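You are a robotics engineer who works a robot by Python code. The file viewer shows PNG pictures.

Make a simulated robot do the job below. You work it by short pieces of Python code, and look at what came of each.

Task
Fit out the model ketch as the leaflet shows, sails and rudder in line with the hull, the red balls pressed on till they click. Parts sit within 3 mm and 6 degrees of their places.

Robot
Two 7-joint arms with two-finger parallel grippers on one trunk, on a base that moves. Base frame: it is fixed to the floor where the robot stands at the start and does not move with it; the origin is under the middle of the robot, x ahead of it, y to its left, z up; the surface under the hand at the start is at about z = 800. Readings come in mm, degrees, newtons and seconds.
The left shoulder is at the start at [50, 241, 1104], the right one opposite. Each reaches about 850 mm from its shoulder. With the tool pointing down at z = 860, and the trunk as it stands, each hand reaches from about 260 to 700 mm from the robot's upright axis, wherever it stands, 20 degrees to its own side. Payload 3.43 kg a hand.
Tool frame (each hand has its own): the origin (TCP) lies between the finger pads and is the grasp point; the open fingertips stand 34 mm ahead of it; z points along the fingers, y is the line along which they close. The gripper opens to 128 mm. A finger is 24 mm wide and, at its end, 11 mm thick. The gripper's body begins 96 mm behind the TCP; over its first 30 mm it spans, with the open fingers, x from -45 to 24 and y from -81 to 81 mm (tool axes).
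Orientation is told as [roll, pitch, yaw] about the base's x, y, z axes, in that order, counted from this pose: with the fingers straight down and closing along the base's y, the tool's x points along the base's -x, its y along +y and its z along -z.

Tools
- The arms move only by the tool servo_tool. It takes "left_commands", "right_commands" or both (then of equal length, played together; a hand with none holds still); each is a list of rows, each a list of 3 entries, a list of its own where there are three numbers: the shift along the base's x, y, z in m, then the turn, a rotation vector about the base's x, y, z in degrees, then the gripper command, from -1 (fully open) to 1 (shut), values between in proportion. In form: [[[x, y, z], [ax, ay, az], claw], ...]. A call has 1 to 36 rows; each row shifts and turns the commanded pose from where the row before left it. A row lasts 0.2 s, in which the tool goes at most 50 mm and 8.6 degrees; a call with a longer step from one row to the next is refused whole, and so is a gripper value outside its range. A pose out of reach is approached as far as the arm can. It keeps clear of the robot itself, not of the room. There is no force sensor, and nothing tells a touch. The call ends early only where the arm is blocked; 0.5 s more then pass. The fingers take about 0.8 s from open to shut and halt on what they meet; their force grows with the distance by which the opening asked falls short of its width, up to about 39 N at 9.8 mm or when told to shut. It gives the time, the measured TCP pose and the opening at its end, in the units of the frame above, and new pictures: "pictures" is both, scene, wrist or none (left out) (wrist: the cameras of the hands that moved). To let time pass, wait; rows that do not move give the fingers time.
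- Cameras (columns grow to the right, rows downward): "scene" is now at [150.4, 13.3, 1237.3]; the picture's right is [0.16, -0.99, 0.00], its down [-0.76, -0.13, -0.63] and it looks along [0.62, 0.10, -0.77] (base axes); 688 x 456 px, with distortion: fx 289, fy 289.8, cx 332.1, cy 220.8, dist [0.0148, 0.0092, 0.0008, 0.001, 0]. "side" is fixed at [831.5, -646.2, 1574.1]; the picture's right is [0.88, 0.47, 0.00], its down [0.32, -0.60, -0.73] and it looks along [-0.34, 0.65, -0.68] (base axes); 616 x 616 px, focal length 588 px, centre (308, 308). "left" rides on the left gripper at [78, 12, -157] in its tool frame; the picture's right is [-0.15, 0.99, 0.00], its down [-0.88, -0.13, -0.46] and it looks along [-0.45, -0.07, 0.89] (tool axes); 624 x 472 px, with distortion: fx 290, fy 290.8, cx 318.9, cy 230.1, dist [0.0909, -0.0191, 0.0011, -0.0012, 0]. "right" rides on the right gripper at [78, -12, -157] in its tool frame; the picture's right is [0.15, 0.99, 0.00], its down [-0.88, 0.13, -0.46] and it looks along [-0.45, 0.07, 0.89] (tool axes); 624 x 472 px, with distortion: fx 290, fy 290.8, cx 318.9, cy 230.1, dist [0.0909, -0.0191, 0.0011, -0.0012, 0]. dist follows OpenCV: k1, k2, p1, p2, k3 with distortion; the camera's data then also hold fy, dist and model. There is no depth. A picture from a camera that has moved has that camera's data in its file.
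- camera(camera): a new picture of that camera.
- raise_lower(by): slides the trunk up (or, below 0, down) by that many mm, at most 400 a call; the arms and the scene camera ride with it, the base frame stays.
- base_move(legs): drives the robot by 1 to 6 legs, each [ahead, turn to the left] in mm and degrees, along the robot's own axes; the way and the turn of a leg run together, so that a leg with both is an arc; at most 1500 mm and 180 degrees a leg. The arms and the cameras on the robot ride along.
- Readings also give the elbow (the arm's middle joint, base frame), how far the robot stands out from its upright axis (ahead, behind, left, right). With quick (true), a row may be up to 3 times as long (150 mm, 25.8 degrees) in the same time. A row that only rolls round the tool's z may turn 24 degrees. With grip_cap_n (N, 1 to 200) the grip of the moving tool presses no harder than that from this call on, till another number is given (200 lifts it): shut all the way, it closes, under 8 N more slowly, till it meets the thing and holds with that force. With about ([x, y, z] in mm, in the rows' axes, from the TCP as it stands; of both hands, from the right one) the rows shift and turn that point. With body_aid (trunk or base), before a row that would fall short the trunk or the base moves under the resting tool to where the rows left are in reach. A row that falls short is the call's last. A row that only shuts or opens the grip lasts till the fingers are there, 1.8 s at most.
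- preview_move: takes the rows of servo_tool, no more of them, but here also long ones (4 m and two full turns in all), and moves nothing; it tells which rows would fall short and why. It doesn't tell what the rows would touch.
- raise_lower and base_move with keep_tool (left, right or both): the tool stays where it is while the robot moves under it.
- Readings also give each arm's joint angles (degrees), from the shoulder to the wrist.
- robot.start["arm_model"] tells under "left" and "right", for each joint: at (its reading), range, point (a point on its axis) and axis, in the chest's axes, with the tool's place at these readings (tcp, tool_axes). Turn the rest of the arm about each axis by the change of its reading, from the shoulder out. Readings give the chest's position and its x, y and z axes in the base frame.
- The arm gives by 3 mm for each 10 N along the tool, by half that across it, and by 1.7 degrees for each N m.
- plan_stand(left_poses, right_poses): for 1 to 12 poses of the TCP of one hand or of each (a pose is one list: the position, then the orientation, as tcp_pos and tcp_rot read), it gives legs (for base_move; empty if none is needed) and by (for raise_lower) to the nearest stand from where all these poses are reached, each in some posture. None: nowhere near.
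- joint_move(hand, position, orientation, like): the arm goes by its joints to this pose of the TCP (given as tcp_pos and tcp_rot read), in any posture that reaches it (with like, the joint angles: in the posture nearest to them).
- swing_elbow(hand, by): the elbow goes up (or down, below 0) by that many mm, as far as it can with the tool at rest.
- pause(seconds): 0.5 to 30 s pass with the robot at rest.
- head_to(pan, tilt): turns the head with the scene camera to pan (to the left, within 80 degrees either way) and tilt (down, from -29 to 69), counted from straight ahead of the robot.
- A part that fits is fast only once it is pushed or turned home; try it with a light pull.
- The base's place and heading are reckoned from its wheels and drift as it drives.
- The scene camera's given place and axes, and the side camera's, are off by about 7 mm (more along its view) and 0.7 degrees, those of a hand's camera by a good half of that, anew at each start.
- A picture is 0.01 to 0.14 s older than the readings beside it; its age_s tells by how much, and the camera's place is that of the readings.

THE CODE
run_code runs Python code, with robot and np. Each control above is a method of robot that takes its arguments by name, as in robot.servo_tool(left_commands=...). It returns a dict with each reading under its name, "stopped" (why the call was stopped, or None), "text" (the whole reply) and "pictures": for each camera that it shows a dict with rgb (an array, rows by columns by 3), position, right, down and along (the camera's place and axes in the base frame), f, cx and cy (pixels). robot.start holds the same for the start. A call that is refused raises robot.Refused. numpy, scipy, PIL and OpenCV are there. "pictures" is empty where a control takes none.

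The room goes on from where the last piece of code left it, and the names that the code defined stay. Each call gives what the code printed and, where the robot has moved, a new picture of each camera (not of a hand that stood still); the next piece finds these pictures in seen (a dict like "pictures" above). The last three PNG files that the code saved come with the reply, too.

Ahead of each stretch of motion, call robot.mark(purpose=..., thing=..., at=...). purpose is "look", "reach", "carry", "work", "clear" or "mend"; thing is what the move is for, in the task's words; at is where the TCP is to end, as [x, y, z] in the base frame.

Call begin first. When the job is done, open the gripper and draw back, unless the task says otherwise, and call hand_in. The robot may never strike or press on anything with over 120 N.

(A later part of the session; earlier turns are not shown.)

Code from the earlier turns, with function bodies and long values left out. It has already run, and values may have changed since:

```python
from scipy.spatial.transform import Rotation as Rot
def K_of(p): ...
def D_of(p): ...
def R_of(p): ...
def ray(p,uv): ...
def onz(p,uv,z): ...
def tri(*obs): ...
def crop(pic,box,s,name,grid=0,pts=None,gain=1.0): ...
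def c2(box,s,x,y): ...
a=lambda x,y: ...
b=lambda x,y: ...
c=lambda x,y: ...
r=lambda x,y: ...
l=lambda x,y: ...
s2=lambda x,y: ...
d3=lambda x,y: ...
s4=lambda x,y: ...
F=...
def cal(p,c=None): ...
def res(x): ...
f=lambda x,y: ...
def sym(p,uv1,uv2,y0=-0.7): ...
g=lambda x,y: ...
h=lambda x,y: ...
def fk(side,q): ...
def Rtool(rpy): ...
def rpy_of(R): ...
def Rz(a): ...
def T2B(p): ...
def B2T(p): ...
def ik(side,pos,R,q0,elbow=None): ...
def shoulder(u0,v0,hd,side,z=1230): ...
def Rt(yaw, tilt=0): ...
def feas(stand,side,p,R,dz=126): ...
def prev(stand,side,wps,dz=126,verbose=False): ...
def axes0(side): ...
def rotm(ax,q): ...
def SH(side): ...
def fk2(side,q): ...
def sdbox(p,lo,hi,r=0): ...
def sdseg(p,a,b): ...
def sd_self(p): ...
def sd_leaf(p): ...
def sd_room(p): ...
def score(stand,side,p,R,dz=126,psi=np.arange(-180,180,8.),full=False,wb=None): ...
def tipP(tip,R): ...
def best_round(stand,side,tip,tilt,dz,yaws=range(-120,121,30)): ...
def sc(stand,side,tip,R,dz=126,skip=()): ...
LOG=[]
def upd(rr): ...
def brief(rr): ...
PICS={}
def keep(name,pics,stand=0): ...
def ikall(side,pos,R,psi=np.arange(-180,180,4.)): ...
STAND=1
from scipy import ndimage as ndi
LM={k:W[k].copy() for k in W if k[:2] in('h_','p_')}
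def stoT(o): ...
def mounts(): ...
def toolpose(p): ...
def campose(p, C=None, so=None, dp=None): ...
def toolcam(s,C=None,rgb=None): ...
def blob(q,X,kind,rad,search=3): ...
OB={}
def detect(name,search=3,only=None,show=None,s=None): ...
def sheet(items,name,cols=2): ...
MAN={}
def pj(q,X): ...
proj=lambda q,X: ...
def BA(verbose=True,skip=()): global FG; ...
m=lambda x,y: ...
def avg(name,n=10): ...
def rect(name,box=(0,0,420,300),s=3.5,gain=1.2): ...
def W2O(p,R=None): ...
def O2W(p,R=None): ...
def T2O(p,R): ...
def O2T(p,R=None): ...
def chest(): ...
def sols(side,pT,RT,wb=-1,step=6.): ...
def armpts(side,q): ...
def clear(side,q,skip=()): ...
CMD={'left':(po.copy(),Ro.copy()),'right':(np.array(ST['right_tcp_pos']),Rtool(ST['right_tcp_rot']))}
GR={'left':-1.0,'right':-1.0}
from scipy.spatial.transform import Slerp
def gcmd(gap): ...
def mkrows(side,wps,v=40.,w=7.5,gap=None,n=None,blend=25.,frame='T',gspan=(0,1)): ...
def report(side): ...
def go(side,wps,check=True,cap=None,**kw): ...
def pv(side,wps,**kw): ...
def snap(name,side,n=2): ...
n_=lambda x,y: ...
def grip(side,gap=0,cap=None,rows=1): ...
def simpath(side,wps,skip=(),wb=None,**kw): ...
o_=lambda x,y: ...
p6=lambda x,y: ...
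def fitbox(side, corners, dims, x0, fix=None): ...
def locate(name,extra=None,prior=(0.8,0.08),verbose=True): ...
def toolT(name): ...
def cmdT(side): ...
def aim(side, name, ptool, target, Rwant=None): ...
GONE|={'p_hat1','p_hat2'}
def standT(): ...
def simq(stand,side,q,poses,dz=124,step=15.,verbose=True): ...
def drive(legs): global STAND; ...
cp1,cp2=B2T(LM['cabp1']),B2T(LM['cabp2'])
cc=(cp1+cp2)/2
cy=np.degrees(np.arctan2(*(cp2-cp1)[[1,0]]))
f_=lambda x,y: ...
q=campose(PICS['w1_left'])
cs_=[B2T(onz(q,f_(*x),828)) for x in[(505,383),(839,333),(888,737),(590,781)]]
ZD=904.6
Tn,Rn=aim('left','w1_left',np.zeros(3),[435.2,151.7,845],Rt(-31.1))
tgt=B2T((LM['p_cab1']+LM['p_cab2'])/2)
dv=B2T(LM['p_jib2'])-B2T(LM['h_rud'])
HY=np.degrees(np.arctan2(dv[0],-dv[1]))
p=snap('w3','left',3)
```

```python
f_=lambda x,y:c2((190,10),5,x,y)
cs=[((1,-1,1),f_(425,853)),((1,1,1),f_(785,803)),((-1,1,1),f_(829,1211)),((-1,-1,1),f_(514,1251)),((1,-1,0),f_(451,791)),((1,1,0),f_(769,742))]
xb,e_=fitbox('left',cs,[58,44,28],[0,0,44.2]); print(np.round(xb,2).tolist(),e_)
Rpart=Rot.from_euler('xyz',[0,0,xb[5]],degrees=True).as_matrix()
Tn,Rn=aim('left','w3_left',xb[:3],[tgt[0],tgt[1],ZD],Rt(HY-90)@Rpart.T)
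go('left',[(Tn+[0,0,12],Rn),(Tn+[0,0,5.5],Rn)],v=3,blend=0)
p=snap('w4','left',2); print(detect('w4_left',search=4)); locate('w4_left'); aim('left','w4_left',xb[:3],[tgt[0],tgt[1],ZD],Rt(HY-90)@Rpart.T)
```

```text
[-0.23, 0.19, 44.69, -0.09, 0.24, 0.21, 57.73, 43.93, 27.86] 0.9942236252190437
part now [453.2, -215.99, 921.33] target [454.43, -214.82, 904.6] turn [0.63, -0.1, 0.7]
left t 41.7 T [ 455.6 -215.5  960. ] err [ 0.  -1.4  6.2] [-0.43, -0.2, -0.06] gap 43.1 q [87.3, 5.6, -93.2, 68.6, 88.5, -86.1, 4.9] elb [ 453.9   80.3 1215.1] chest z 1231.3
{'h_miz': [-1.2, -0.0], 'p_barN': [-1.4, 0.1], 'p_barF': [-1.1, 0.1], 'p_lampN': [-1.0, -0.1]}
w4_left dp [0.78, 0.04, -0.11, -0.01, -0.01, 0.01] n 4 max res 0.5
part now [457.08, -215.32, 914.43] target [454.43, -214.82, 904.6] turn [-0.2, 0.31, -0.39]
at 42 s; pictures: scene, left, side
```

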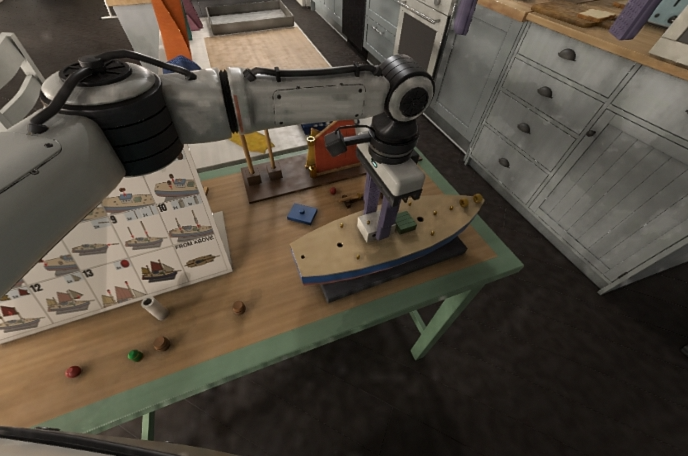

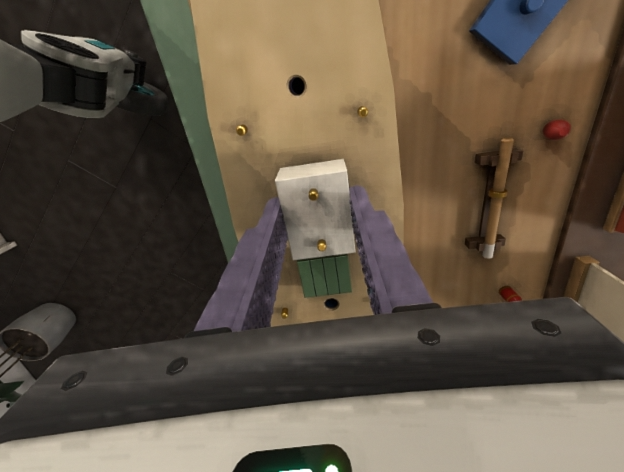

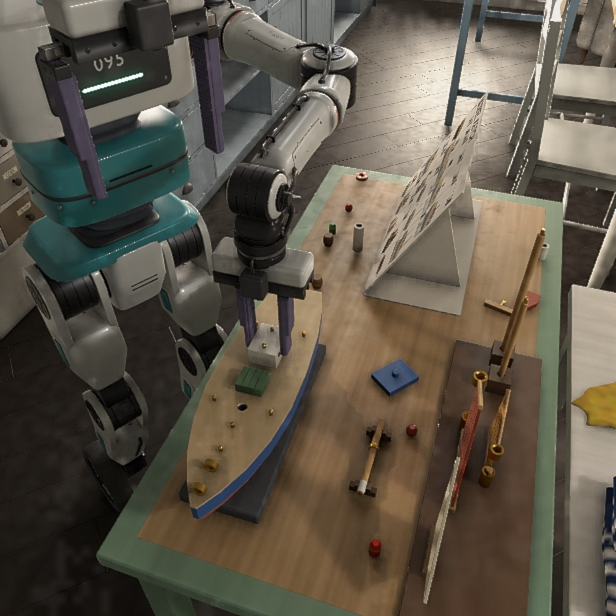

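```python
for rr in LOG[-6:]: print(rr['time_s'],rr['robot x, y, heading'],rr['chest position'],rr['chest axes'][0],rr['chest axes'][2],rr['left_tcp_pos'],rr['left_joint angles'])
def seeP(name,side,ptool,target,Rw=None,n=1,search=4):
    snap(name,side,n); detect(name+'_'+side,search=search); locate(name+'_'+side); T,R=toolT(name+'_'+side); print('actual-cmd',np.round(T-cmdT(side)[0],2).tolist())
    return aim(side,name+'_'+side,ptool,target,Rw)
robot.mark(purpose='mend',thing='white cabin',at=W2O(T2B([tgt[0],tgt[1],949])).tolist())
Tc,Rc_=cmdT('left'); Rw=Rt(HY-90)@Rpart.T; tg=[tgt[0],tgt[1],ZD]
go('left',[(Tc+[0,0,5],Rc_),(Tc+[-2.3,0.3,6.5],Rc_)],v=3,blend=0)
seeP('w5','left',xb[:3],tg,Rw)
rr=upd(robot.pause(seconds=0.7)); report('left')
seeP('w6','left',xb[:3],tg,Rw)
for rr in LOG[-2:]: print(rr['time_s'],rr['robot x, y, heading'],rr['chest position'],rr['chest axes'][0],rr['chest axes'][2],rr['left_tcp_pos'],rr['left_joint angles'])
```

```text
32.1 [9.8, 54.1, -21.1] [7.7, 54.7, 1232.6] [0.9342, -0.3567, 0.003] [-0.0028, 0.0011, 1.0] [412.8, 0.4, 1001.7] [92.0, 31.7, -91.4, 111.7, 91.2, -88.8, 45.6]
34.9 [9.9, 54.0, -21.1] [8.5, 53.1, 1230.4] [0.9342, -0.3567, 0.0] [0.0001, 0.0, 1.0] [402.9, 223.1, 906.1] [80.6, 76.9, -100.4, 133.8, 74.4, -77.5, 58.3]
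36.1 [9.9, 54.0, -21.1] [8.4, 53.6, 1231.1] [0.9342, -0.3567, 0.0] [0.0, 0.0, 1.0] [400.9, 225.7, 844.5] [74.2, 73.1, -106.5, 128.5, 65.2, -69.0, 60.3]
37.4 [9.9, 54.0, -21.1] [8.4, 53.6, 1231.1] [0.9342, -0.3567, 0.0] [0.0, 0.0, 1.0] [400.8, 225.7, 844.5] [74.1, 73.1, -106.4, 128.6, 65.2, -69.0, 60.8]
40.5 [9.9, 54.0, -21.1] [10.0, 54.7, 1232.9] [0.9342, -0.3567, 0.0] [0.0001, 0.0001, 1.0] [483.0, -134.2, 965.3] [88.0, 6.4, -92.7, 70.3, 89.1, -86.1, 4.7]
41.7 [9.9, 54.0, -21.1] [8.5, 55.0, 1231.3] [0.9342, -0.3567, 0.0008] [-0.0007, 0.0004, 1.0] [486.7, -134.1, 960.0] [87.3, 5.6, -93.2, 68.6, 88.5, -86.1, 4.9]
left t 42.7 T [ 452.4 -215.1  961. ] err [-0.8 -1.2  0.7] [-0.23, -0.19, 0.04] gap 43.1 q [87.5, 5.8, -93.0, 69.5, 88.5, -86.5, 5.6] elb [ 456.4   83.6 1218.8] chest z 1232.3
w5_left dp [1.46, 0.79, -0.25, -0.01, -0.01, -0.03] n 4 max res 0.8
actual-cmd [0.9, -0.51, 0.55]
part now [454.62, -214.32, 916.14] target [454.43, -214.82, 904.6] turn [-0.35, 0.33, -0.42]
left t 43.4 T [ 452.7 -215.1  961.1] err [-0.5 -1.3  0.8] [-0.23, -0.19, 0.04] gap 43.1 q [87.5, 5.8, -93.0, 69.4, 88.6, -86.5, 5.5] elb [ 456.4   83.6 1218.8] chest z 1232.3
w6_left dp [1.39, 0.83, -0.14, -0.01, -0.01, -0.02] n 4 max res 0.7
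actual-cmd [1.15, -0.57, 0.71]
part now [454.85, -214.37, 916.3] target [454.43, -214.82, 904.6] turn [-0.35, 0.3, -0.44]
42.7 [9.9, 54.0, -21.1] [8.9, 54.4, 1232.3] [0.9342, -0.3567, 0.0001] [-0.0001, 0.0001, 1.0] [483.5, -134.2, 961.0] [87.5, 5.8, -93.0, 69.5, 88.5, -86.5, 5.6]
43.4 [9.9, 54.0, -21.1] [9.1, 54.3, 1232.3] [0.9342, -0.3567, 0.0] [0.0, 0.0, 1.0] [483.8, -134.2, 961.1] [87.5, 5.8, -93.0, 69.4, 88.6, -86.5, 5.5]
at 43 s; pictures: scene, side
```

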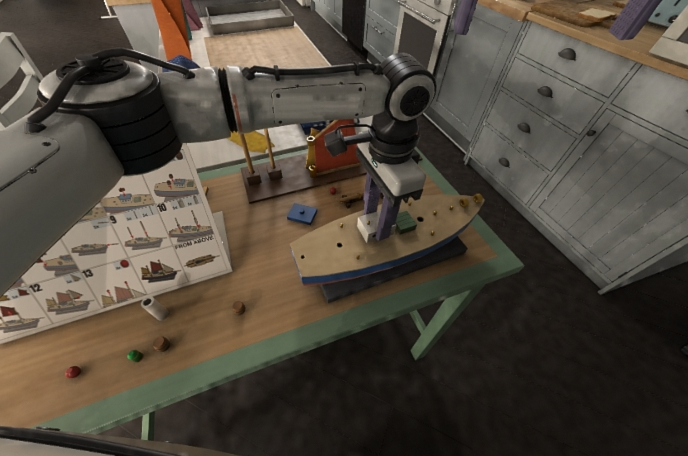

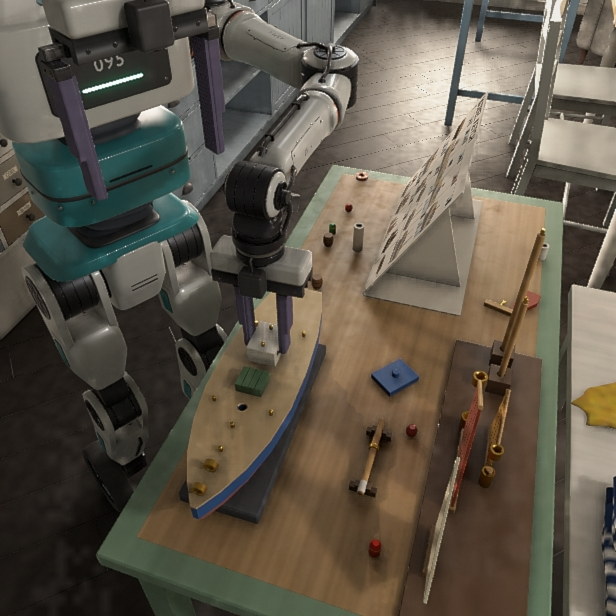

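```python
Tn,Rn=aim('left','w6_left',xb[:3],tg,Rw); Rc_=cmdT('left')[1]; Rn=Rz(-0.3)@Rc_; Tn=cmdT('left')[0]+(np.array(tg)-[454.85,-214.37,916.3])
robot.mark(purpose='work',thing='white cabin',at=W2O(T2B([tgt[0],tgt[1],949])).tolist())
go('left',[(Tn+[0,0,10.5],Rn),(Tn+[0,0,5.5],Rn)],v=2.5,blend=0)
seeP('w7','left',xb[:3],tg,Rw)
T,R=toolT('w7_left')
if (T+R@xb[:3])[2]<ZD+7.5:
    go('left',[(Tn+[0,0,-2],Rn)],v=3.5)
    seeP('w8','left',xb[:3],tg,Rw)
```

```text
part now [454.85, -214.37, 916.3] target [454.43, -214.82, 904.6] turn [-0.35, 0.3, -0.44]
left t 44.5 T [ 452.6 -215.2  955.3] err [-0.2 -0.9  1.2] [-0.23, -0.09, -0.26] gap 43.1 q [86.9, 5.6, -93.2, 69.2, 88.1, -86.0, 5.0] elb [ 459.3   82.6 1213.4] chest z 1232.3
w7_left dp [1.16, 0.1, -0.66, -0.0, -0.01, -0.02] n 3 max res 0.4
actual-cmd [1.07, -0.64, 0.56]
part now [454.31, -214.87, 909.95] target [454.43, -214.82, 904.6] turn [-0.4, 0.25, 0.13]
left t 45.4 T [ 453.3 -214.3  950.5] err [ 0.4 -0.   3.9] [-0.43, -0.09, -0.26] gap 43.1 q [86.4, 5.7, -93.3, 69.2, 87.7, -85.5, 4.9] elb [ 453.8   81.7 1213.1] chest z 1232.4
w8_left dp [0.63, 0.2, -0.8, -0.0, -0.01, -0.01] n 3 max res 0.7
actual-cmd [0.93, -0.32, 3.33]
part now [454.15, -214.72, 905.22] target [454.43, -214.82, 904.6] turn [-0.17, 0.23, 0.11]
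at 45 s; pictures: scene, left, side
```

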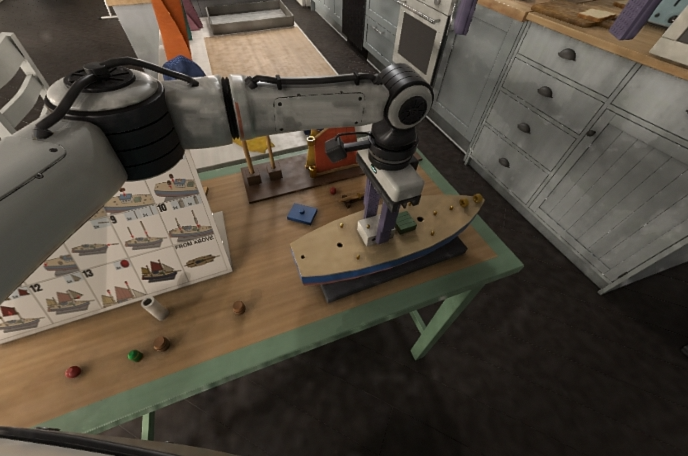

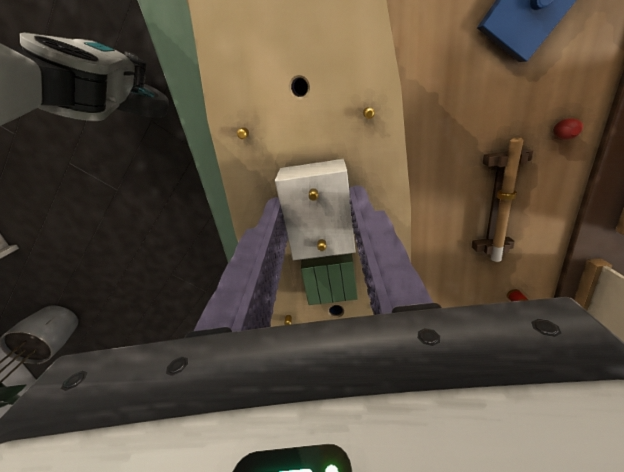

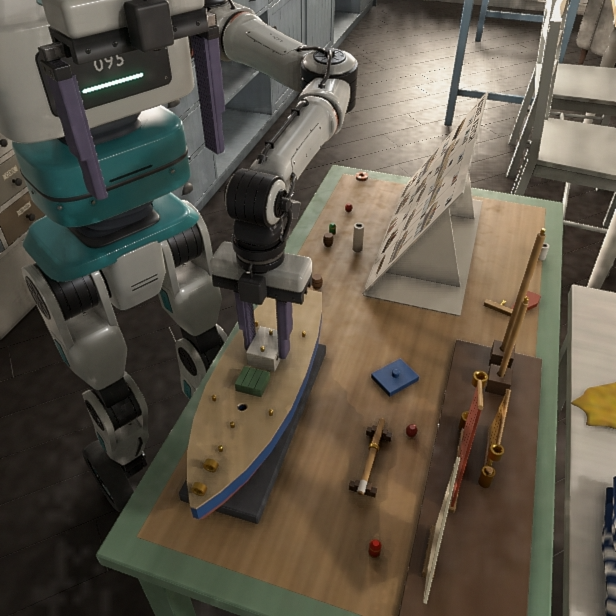

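```python
GONE|={'p_cab1','p_cab2'}; CABC=np.array([454.2,-214.75,905.1])
BA()
q=campose(PICS['s0_right']); q2=campose(PICS['s0_side'])
for u1,u2 in [(r(1101,611),d3(276,677)),(r(1197,680),d3(361,625)),(r(1130,752),d3(416,680)),(r(1038,686),d3(330,725))]:
    X,e_=tri((q,u1),(q2,u2)); print(B2T(X),e_)
print(B2T(LM['roofpeg']))
crop(PICS['w0_left'],(435,190,525,270),12,'a.png',10,gain=1.5)
```

```text
rms 0.4 max 3.4 FG [11.59, 0.82, 33.81]
scene [-1.63, -2.73, 2.06, -0.32, 0.55, 0.37] [0.92, 1.36, 0.82, 0.14, 0.1, 0.06]
side [-3.65, -0.22, 1.93, -0.2, 0.02, -0.07] [1.82, 1.83, 1.53, 0.1, 0.1, 0.12]
left [0.71, -1.64, 2.82, 0.18, 0.04, -0.36] [0.2, 0.32, 0.62, 0.07, 0.05, 0.04]
right [3.3, -0.29, 3.29, 0.14, 0.12, -0.13] [0.34, 0.36, 0.63, 0.07, 0.08, 0.06]
stands {1: [0.81, 0.99, 0.04], 2: [0.12, 2.26, 0.14]} deck z 904.67 +- 0.69
[ 604.3 -121.5  806.7] [1.1 1.1]
[641.8 -73.1 811. ] [0.6 0.6]
[ 680.  -104.1  810.8] [0.2 0.2]
[ 640.8 -151.1  811.8] [0.6 0.6]
[ 641.1 -112.6  819.5]
at 45 s; pictures: a.png
```

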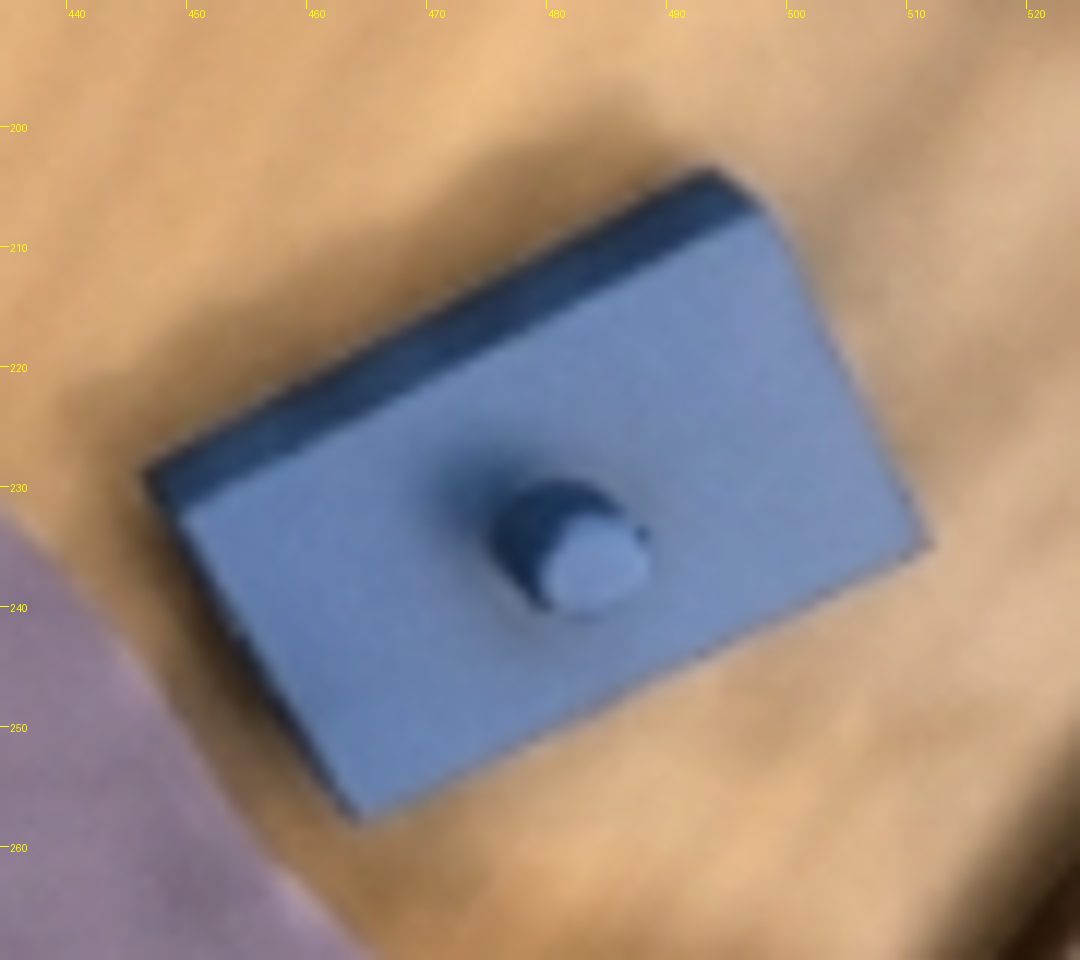

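```python
def mkrows(side,wps,v=40.,w=7.5,gap=None,n=None,blend=25.,frame='T',gspan=(0,1),taper=True):
    P_=[CMD[side][0]];R_=[CMD[side][1]]
    for p,R in wps:
        if frame=='T': p,R=T2O(p,R)
        P_.append(np.array(p,float));R_.append(R)
    P_=np.array(P_); RR=Rot.from_matrix(R_)
    cost=np.array([max(np.linalg.norm(P_[i+1]-P_[i])/v,np.degrees((RR[i+1]*RR[i].inv()).magnitude())/w,1e-3) for i in range(len(P_)-1)])
    s=np.r_[0,np.cumsum(cost)]; L=s[-1]
    ss=np.linspace(0,L,600); pp=np.c_[[np.interp(ss,s,P_[:,i]) for i in range(3)]].T; sl=Slerp(s,RR)
    if len(wps)>1 and blend:
        k=min(max(1,int(blend/v/L*600)),200)
        ext=np.vstack([2*pp[0]-pp[k:0:-1],pp,2*pp[-1]-pp[-2:-k-2:-1]]); pp=ndi.uniform_filter1d(ext,2*k+1,axis=0)[k:-k]
    if v>=20 and taper and L>1.2:
        head,tail=([0.5],[0.65,0.3,0.08]) if L>2.5 else ([0.5],[0.5,0.15])
        wt=np.r_[head,np.ones(max(0,int(np.ceil(L/1.05-sum(head)-sum(tail))))),tail]
    else: wt=np.ones(max(1,int(np.ceil(L))))
    N=len(wt); u=np.cumsum(wt)/wt.sum()*L; u[-1]=L
    g0=GR[side]; g1=g0 if gap is None else gcmd(gap)
    rows=[];pc,Rc_=P_[0],RR[0]
    for j,x in enumerate(u):
        p=np.array([np.interp(x,ss,pp[:,i]) for i in range(3)]); R=sl(min(x,L))
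        fr=np.clip(((j+1)/N-gspan[0])/(gspan[1]-gspan[0]),0,1)
        rows.append([((p-pc)/1000).tolist(),(R*Rc_.inv()).as_rotvec(degrees=True).tolist(),float(g0+(g1-g0)*fr)]); pc,Rc_=p,R
    return rows,(P_[-1],R_[-1]),g1
Tc,Rc_=cmdT('left')
robot.mark(purpose='clear',thing='white cabin',at=W2O(T2B(Tc+[0,0,50])).tolist())
grip('left',60)
robot.mark(purpose='reach',thing='blue roof',at=W2O(T2B([641.6,-112.3,837])).tolist())
go('left',[(Tc+[0,0,50],Rc_),((570,-150,985),Rt(-55)),((641.6,-112.3,890),Rt(-38.5))],gap=80,gspan=(0.2,0.8),v=42)
p=snap('w9','left',2); print(detect('w9_left')); crop(p,(220,110,420,270),6,'a.png',10)
```

```text
left t 46.4 T [ 452.1 -214.6  946.9] err [-1.4 -0.3  0.3] [-0.43, -0.09, -0.26] gap 60.0 q [86.1, 5.8, -93.4, 69.4, 87.6, -85.3, 5.1] elb [ 454.1   84.2 1209.1] chest z 1232.2
left t 49.0 T [ 642.  -113.3  889.5] err [ 0.4 -1.  -0.5] [-0.28, -0.03, -0.31] gap 80.0 q [80.4, 14.7, -92.6, 42.6, 87.5, -79.5, 20.4] elb [ 473.7  132.2 1180.6] chest z 1232.3
{}
at 49 s; pictures: scene, left, side, a.png
```

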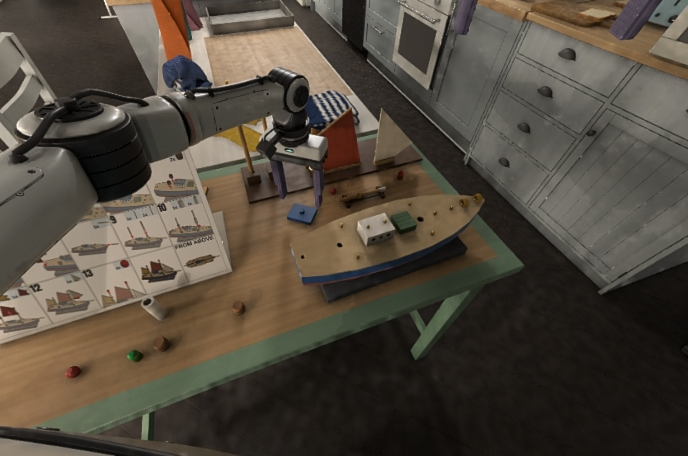

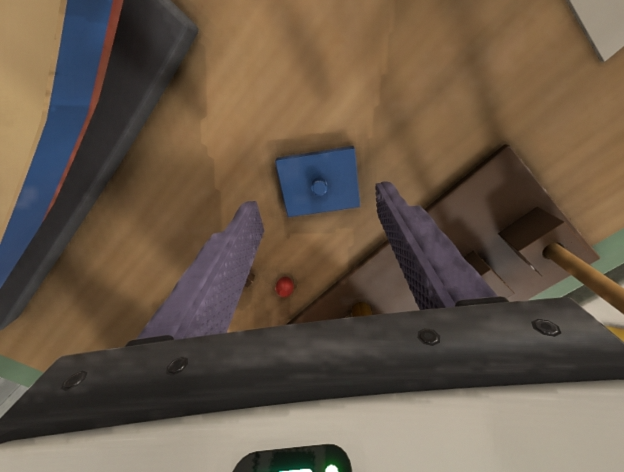

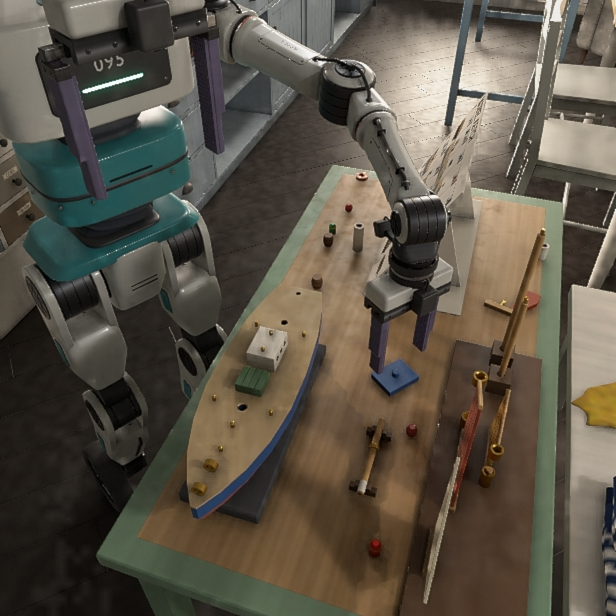

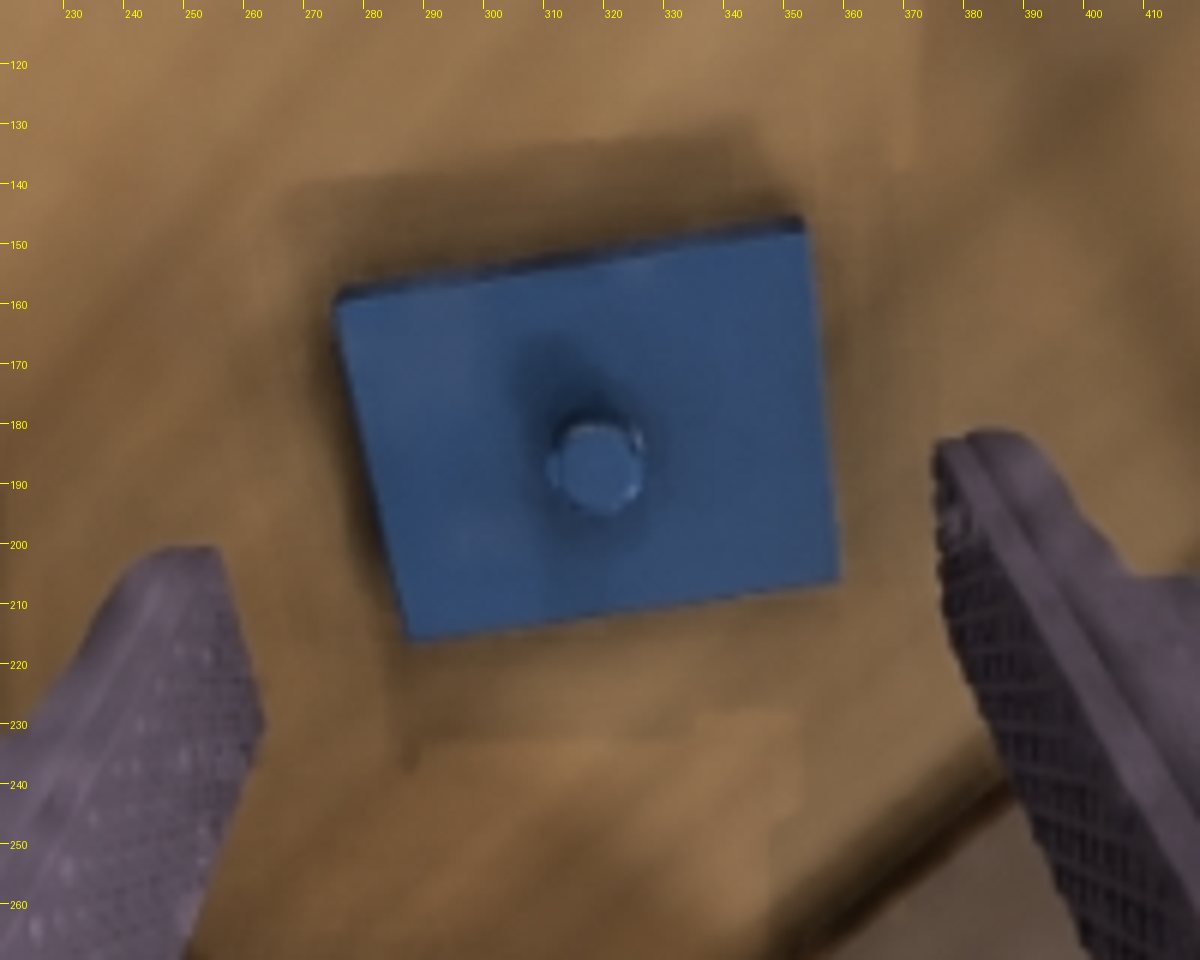

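```python
f_=lambda x,y:c2((220,110),6,x,y); q=campose(PICS['w9_left'])
cs_=[B2T(onz(q,f_(*x),811)) for x in[(334,303),(806,229),(842,580),(411,643)]]
rc=np.mean(cs_,0); ry=np.degrees(np.arctan2(*(cs_[1]+cs_[2]-cs_[0]-cs_[3])[[1,0]]))-90
print(rc,[round(np.linalg.norm(cs_[i]-cs_[i-1]),1) for i in range(4)],ry,B2T(onz(q,f_(598,470),820)))
Tn,Rn=aim('left','w9_left',np.zeros(3),[rc[0],rc[1],836.8],Rt(ry))
go('left',[(Tn,Rn)],gap=74,v=30)
grip('left',0,cap=20)
p=snap('w10','left',1)
tgt=CABC+[0,0,27.9]
robot.mark(purpose='carry',thing='blue roof',at=W2O(T2B([tgt[0],tgt[1],969])).tolist())
BIAS={'left':np.array([0.6,-0.5,0.5]),'right':np.zeros(3)}
go('left',[(Tn+[0,0,90],Rn),((590,-150,990),Rt(-25)),((480,-205,995),Rt(HY)),(tgt+[0,0,36+14]-BIAS['left'],Rt(HY))],v=42)
p=snap('w11','left',3); print(detect('w11_left',search=4)); locate('w11_left')
crop(p,(190,90,450,290),5.5,'a.png',10,[c for c,s in OB['w11_left'].values()],gain=1.3)
```

```text
[ 642.6 -111.5  811. ] [np.float64(50.2), np.float64(63.0), np.float64(49.9), np.float64(63.4)] -38.583784549288566 [ 642.7 -111.4  820. ]
part now [642.79, -113.54, 890.06] target [642.64, -111.45, 836.8] turn [0.24, 0.07, 0.28]
left t 50.1 T [ 642.8 -111.6  837.1] err [ 1.4 -1.4  0.4] [0.06, -0.18, -0.09] gap 73.6 q [75.0, 11.1, -92.4, 34.8, 85.5, -75.1, 17.3] elb [ 460.7  115.2 1153.3] chest z 1232.3
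left t 51.3 T [ 642.7 -111.9  837.2] err [ 1.2 -1.6  0.5] [-0.01, -0.26, -0.09] gap 63.6 q [75.0, 11.1, -92.4, 34.9, 85.5, -75.1, 17.3] elb [ 460.7  115.2 1153.3] chest z 1232.3
left t 53.8 T [ 454.  -215.8  984. ] err [ 0.4 -1.6  1.5] [0.0, -0.2, -0.07] gap 63.6 q [89.1, 6.2, -91.3, 70.2, 89.4, -88.5, 95.1] elb [ 460.6   84.1 1224.8] chest z 1232.3
{'h_rud': [-0.3, 0.7], 'h_miz': [-0.3, 0.7], 'h_main': [-0.3, 1.0], 'p_barN': [-0.2, 1.3], 'p_lampN': [-0.1, 0.9], 'p_jib1': [-0.1, 0.8], 'p_jib2': [-0.0, 1.1]}
w11_left dp [-0.62, 0.13, -0.28, 0.01, 0.01, -0.04] n 7 max res 1.0
at 54 s; pictures: scene, left, side, a.png
```

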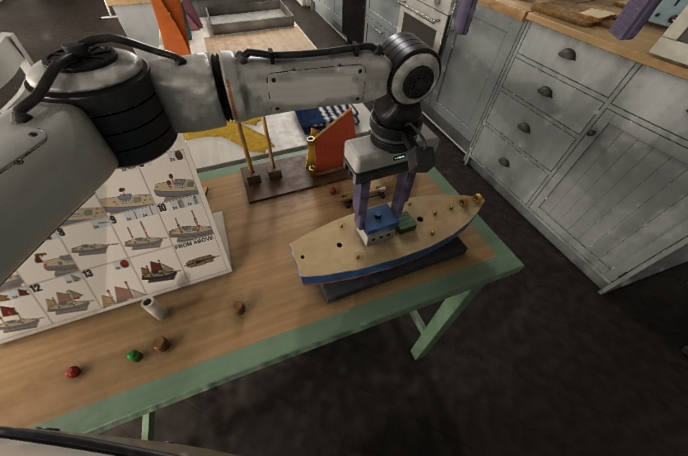

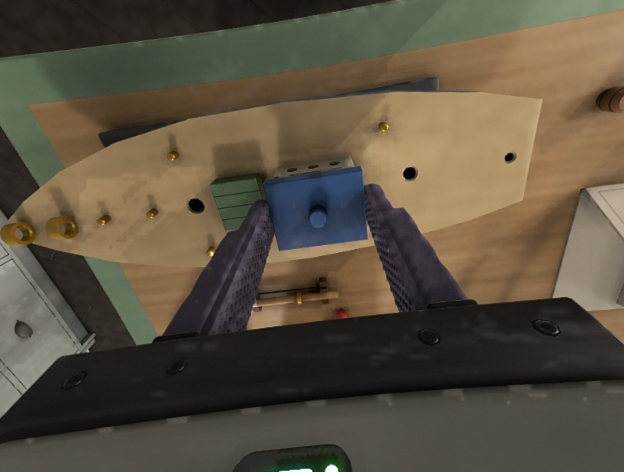

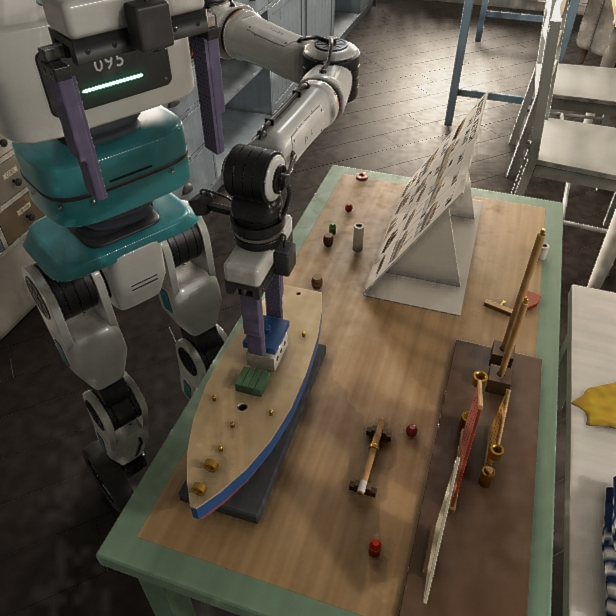

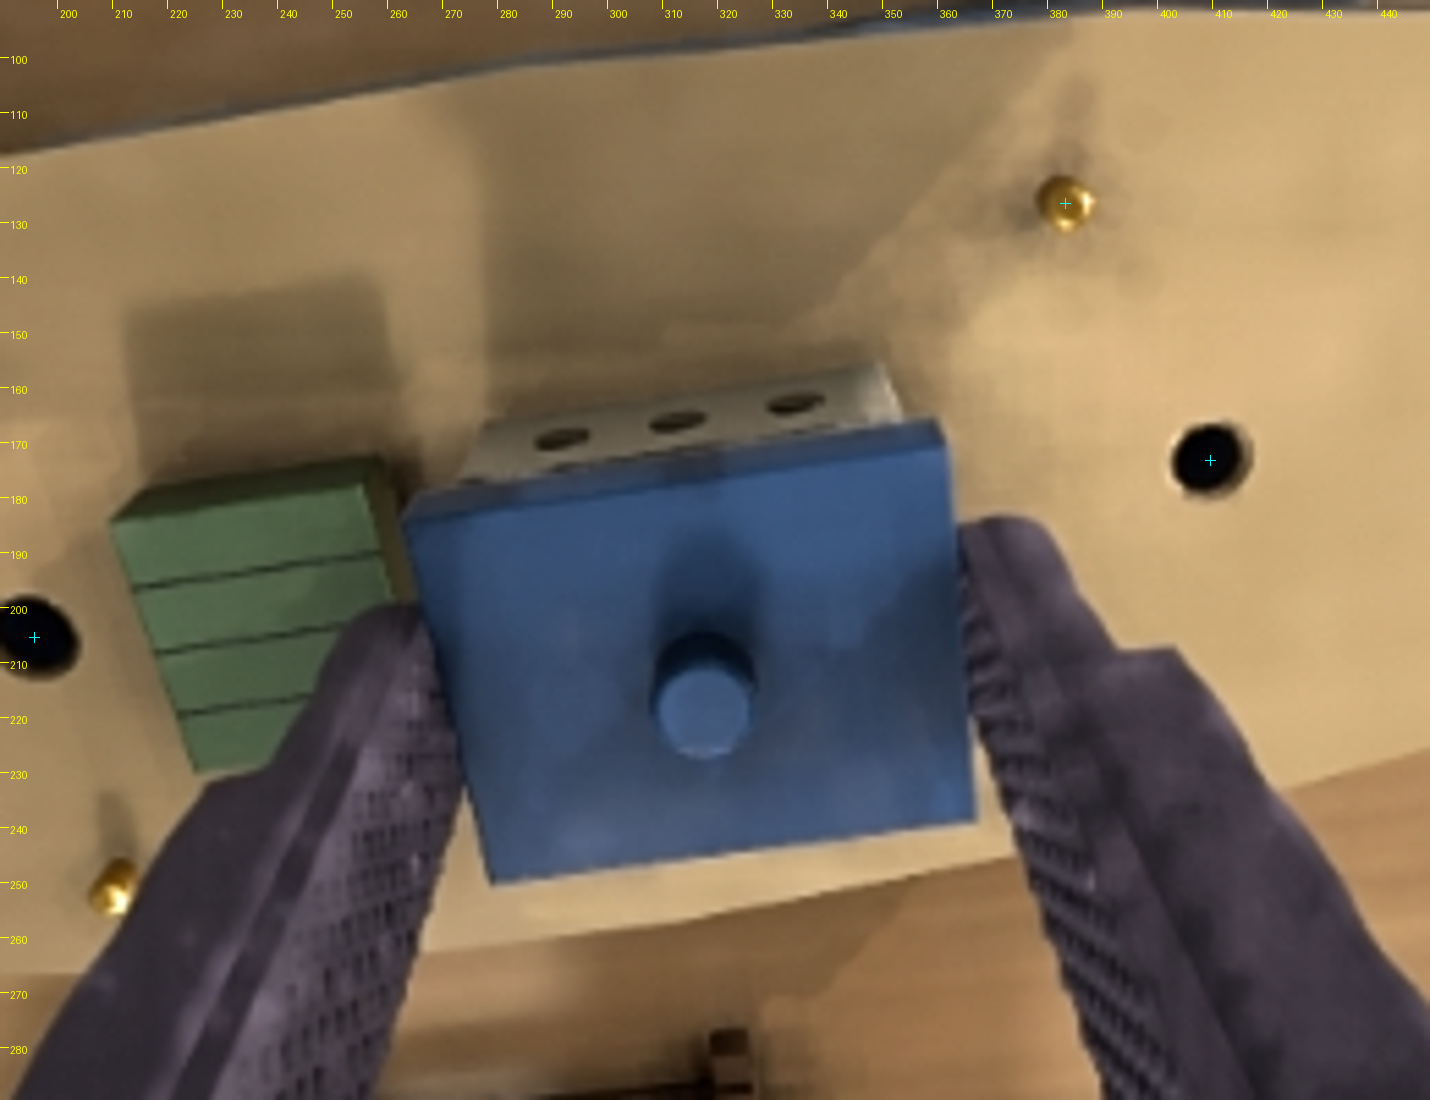

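```python
f_=lambda x,y:c2((190,90),5.5,x,y); q=campose(PICS['w11_left'])
print('cabin bottom',B2T(onz(q,f_(484,423),905.1)),B2T(onz(q,f_(880,362),905.1)))
cs=[((1,-1,1),f_(402,523)),((1,1,1),f_(946,444)),((-1,1,1),f_(977,821)),((-1,-1,1),f_(491,886)),((1,-1,0),f_(416,493)),((1,1,0),f_(937,417))]
xb,e_=fitbox('left',cs,[50,64,10],[0,0,36.7]); print(np.round(xb,2).tolist(),e_)
Rpart=Rot.from_euler('xyz',[0,0,xb[5]],degrees=True).as_matrix(); Rw=Rt(HY)@Rpart.T; tg=tgt.copy()
print('actual-cmd',toolT('w11_left')[0]-cmdT('left')[0])
Tn,Rn=aim('left','w11_left',xb[:3],tg,Rw)
go('left',[(Tn+[0,0,11],Rn)],v=2.5,blend=0)
Tn,Rn=seeP('w12','left',xb[:3],tg,Rw)
```

```text
cabin bottom [ 432.2 -244.2  905.1] [ 432.1 -186.2  905.1]
[-0.82, 0.06, 37.1, 0.04, 0.08, 0.22, 49.96, 63.9, 10.82] 0.793541908941344
actual-cmd [ 0.  -1.1  0.4]
part now [454.54, -215.21, 945.85] target [454.2, -214.75, 933.0] turn [-0.06, 0.18, 0.42]
left t 54.4 T [ 454.7 -215.6  979.9] err [ 1.3 -1.8 -0.8] [0.06, -0.28, -0.09] gap 63.6 q [88.9, 6.2, -91.3, 70.2, 89.3, -88.3, 95.5] elb [ 460.3   87.2 1227.9] chest z 1232.3
w12_left dp [-1.18, -0.02, 0.94, 0.01, 0.01, 0.02] n 7 max res 0.9
actual-cmd [0.49, -1.25, 0.52]
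part now [454.76, -214.96, 944.08] target [454.2, -214.75, 933.0] turn [0.03, 0.11, -0.07]
at 54 s; pictures: scene, side
```

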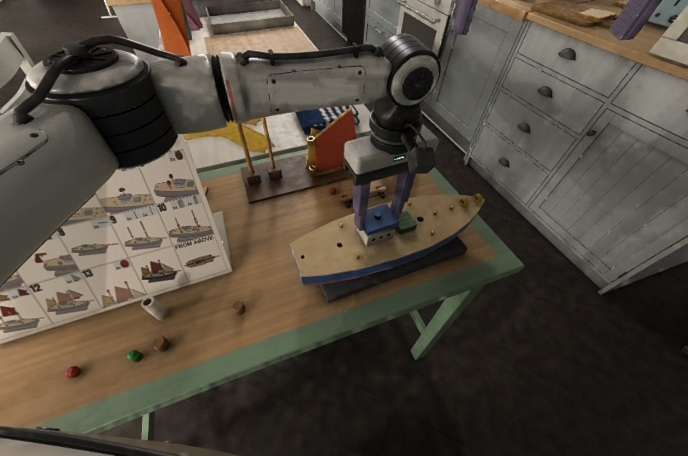

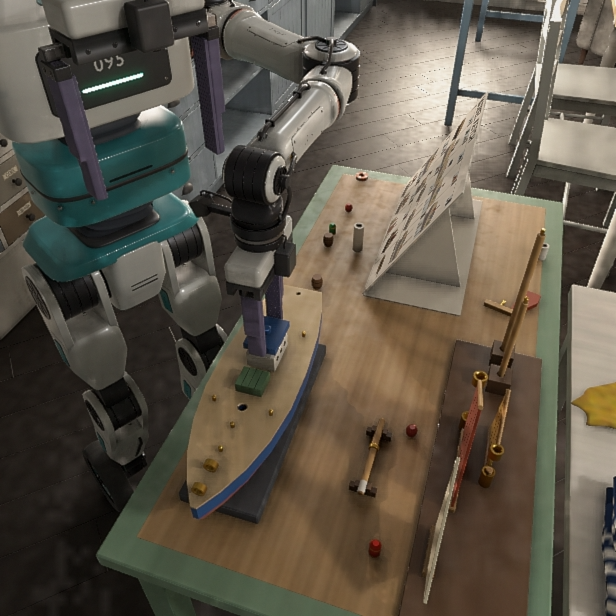

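```python
def seat(name,side,ptool,tg,Rw,Tn,Rn,pre=10.5,mid=4.5,over=2.0,ok=7.0,keepR=True):
    if keepR: Rn=cmdT(side)[1] if np.degrees(Rot.from_matrix(Rn@cmdT(side)[1].T).magnitude())<0.6 else Rn
    go(side,[(Tn+[0,0,pre],Rn),(Tn+[0,0,mid],Rn)],v=2.5,blend=0)
    seeP(name+'a',side,ptool,tg,Rw); T,R=toolT(name+'a_'+side)
    if (T+R@ptool)[2]<tg[2]+ok:
        go(side,[(Tn+[0,0,-over],Rn)],v=3.5); seeP(name+'b',side,ptool,tg,Rw); return True
    print('NOT ENTERED'); return False
tg=np.array([454.2,-215.0,933.0]); Tn,Rn=aim('left','w12_left',xb[:3],tg,None)
robot.mark(purpose='work',thing='blue roof',at=W2O(T2B([tg[0],tg[1],970])).tolist())
seat('w13','left',xb[:3],tg,Rw,Tn,Rn,pre=10,mid=4,ok=6)
crop(PICS[list(PICS)[-1]],(190,90,450,290),4,'a.png',10,[f_(*x) for x in[(402,523),(946,444),(977,821),(491,886)]],gain=1.3)
```

```text
part now [454.76, -214.96, 944.08] target [454.2, -215.0, 933.0] turn [0.0, 0.0, 0.0]
left t 55.2 T [ 453.5 -214.6  975.1] err [ 0.7 -0.8  1.5] [0.06, -0.28, -0.09] gap 63.6 q [88.3, 6.1, -91.5, 70.1, 88.8, -87.8, 95.5] elb [ 461.6   84.6 1225.1] chest z 1232.3
w13a_left dp [-0.19, -0.41, 0.39, -0.01, 0.0, -0.03] n 7 max res 0.9
actual-cmd [0.91, -1.55, 1.39]
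part now [454.61, -215.28, 937.87] target [454.2, -215.0, 933.0] turn [-0.0, 0.11, -0.04]
left t 56.0 T [ 454.6 -214.2  968.6] err [ 1.8 -0.4  1. ] [0.16, -0.28, -0.09] gap 63.6 q [88.6, 5.8, -92.9, 69.5, 89.6, -86.8, 95.2] elb [ 457.5   83.  1222.4] chest z 1232.1
w13b_left dp [-0.73, -0.74, 1.18, -0.02, 0.01, -0.01] n 7 max res 0.9
actual-cmd [1.0, -1.84, 2.29]
part now [454.72, -215.49, 932.77] target [454.2, -215.0, 933.0] turn [-0.13, 0.14, -0.04]
at 56 s; pictures: scene, left, side, a.png
```

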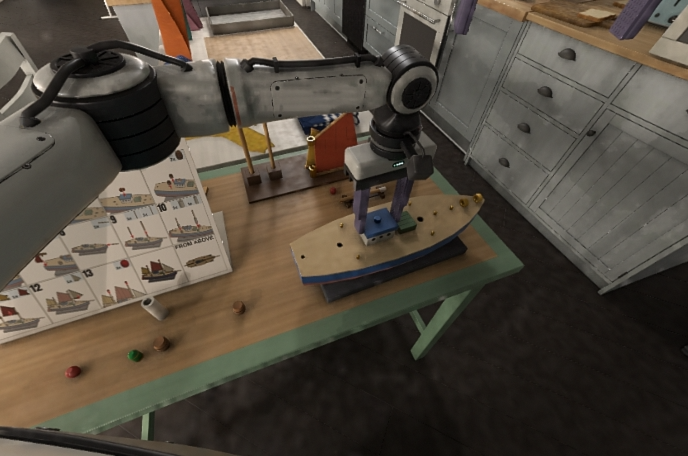

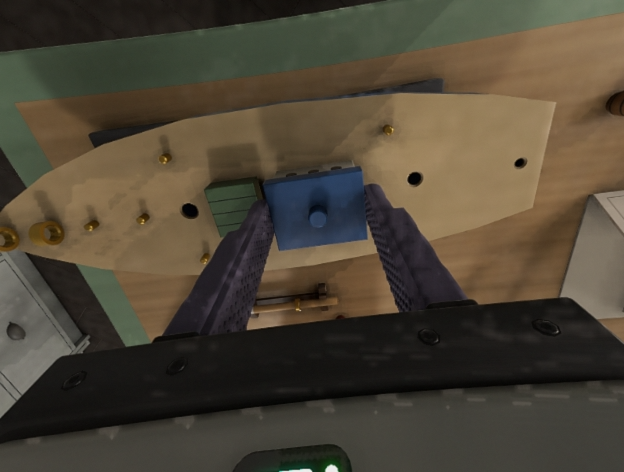

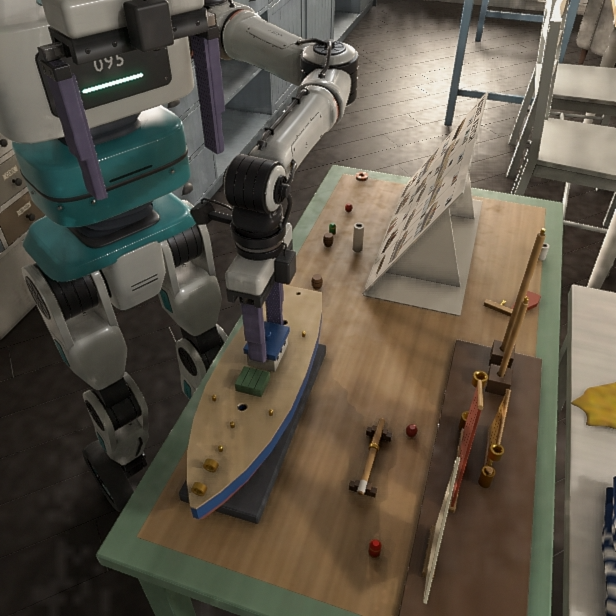

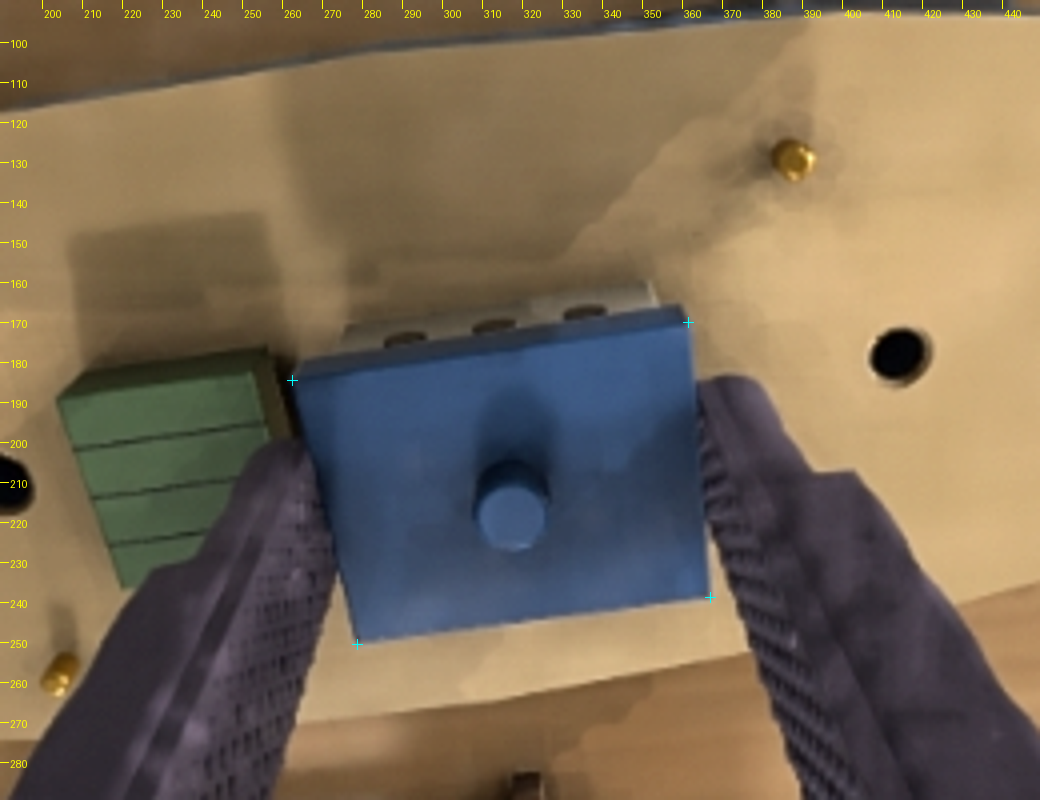

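```python
report('left')
ROOFP=np.array([454.7,-215.5,943.7])
X,e_=tri(*[(campose(PICS['s0_'+p_['cam']]),uv) for p_,uv in F['lifering']]); ringc=B2T(X); print(ringc,e_)
Tc,Rc_=cmdT('left')
robot.mark(purpose='clear',thing='blue roof',at=W2O(T2B(Tc+[0,0,40])).tolist())
grip('left',76)
wps=[(Tc+[0,0,40],Rc_),((520,-60,1000),Rt(0)),((540,130,975),Rt(0)),((520,370,940),Rt(0)),((ringc[0],ringc[1],885),Rt(0))]
pv('left',wps,v=45,gap=56,gspan=(0.3,0.9))
```

```text
left t 56.0 T [ 454.6 -214.2  968.6] err [ 1.8 -0.4  1. ] [0.16, -0.28, -0.09] gap 63.6 q [88.6, 5.8, -92.9, 69.5, 89.6, -86.8, 95.2] elb [ 457.5   83.  1222.4] chest z 1232.1
[428.6 517.3 806.6] [0.7 0.7 0.8]
left t 56.8 T [ 453.7 -214.6  967.3] err [ 0.9 -0.8 -0.3] [0.16, -0.18, -0.19] gap 75.8 q [88.4, 5.8, -93.0, 69.6, 89.5, -86.6, 95.2] elb [ 458.7   79.8 1221.7] chest z 1232.0
20 every row is in reach
at 57 s; pictures: scene, left, side
```

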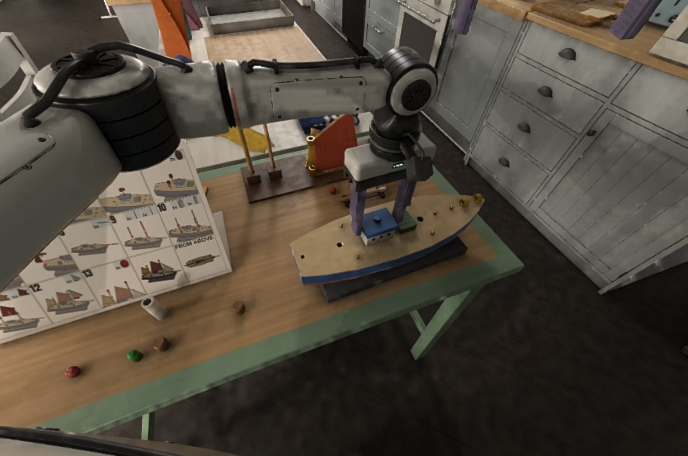

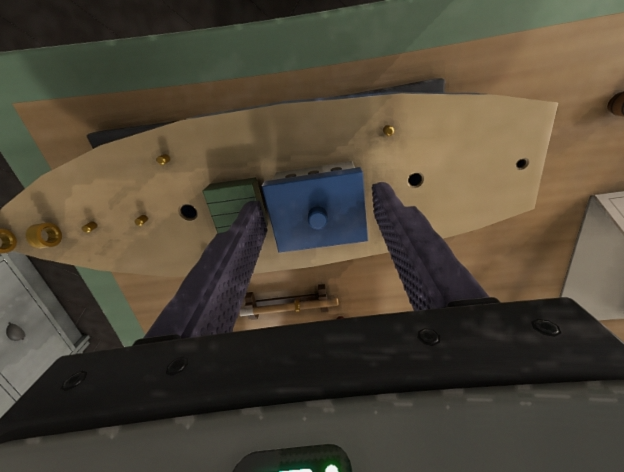

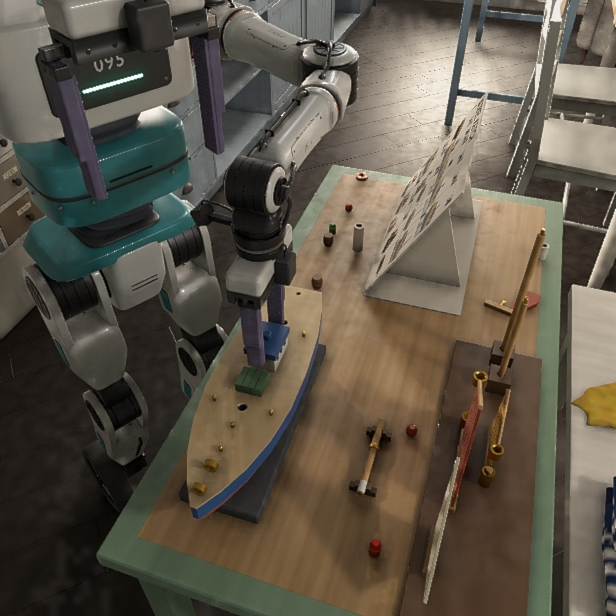

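```python
snap('w14','left',2); detect('w14_left'); locate('w14_left')
robot.mark(purpose='reach',thing='life ring',at=W2O(T2B([ringc[0],ringc[1],836])).tolist())
go('left',wps,v=45,gap=56,gspan=(0.3,0.9))
p=snap('w15','left',2); crop(p,(240,120,400,260),7,'a.png',10)
crop(PICS['w14_left'],(250,150,390,270),7,'b.png',10,gain=1.4)
```

```text
w14_left dp [-0.51, -0.42, 0.38, -0.0, 0.0, -0.01] n 7 max res 0.8
left t 61.1 T [429.2 516.6 886.2] err [ 0.5 -0.6  1.2] [-0.3, -0.4, -0.31] gap 55.8 q [83.6, 130.3, -109.3, 108.4, 86.5, -65.3, 8.6] elb [ 153.5  543.7 1244.8] chest z 1232.3
at 61 s; pictures: scene, left, side, a.png, b.png
```

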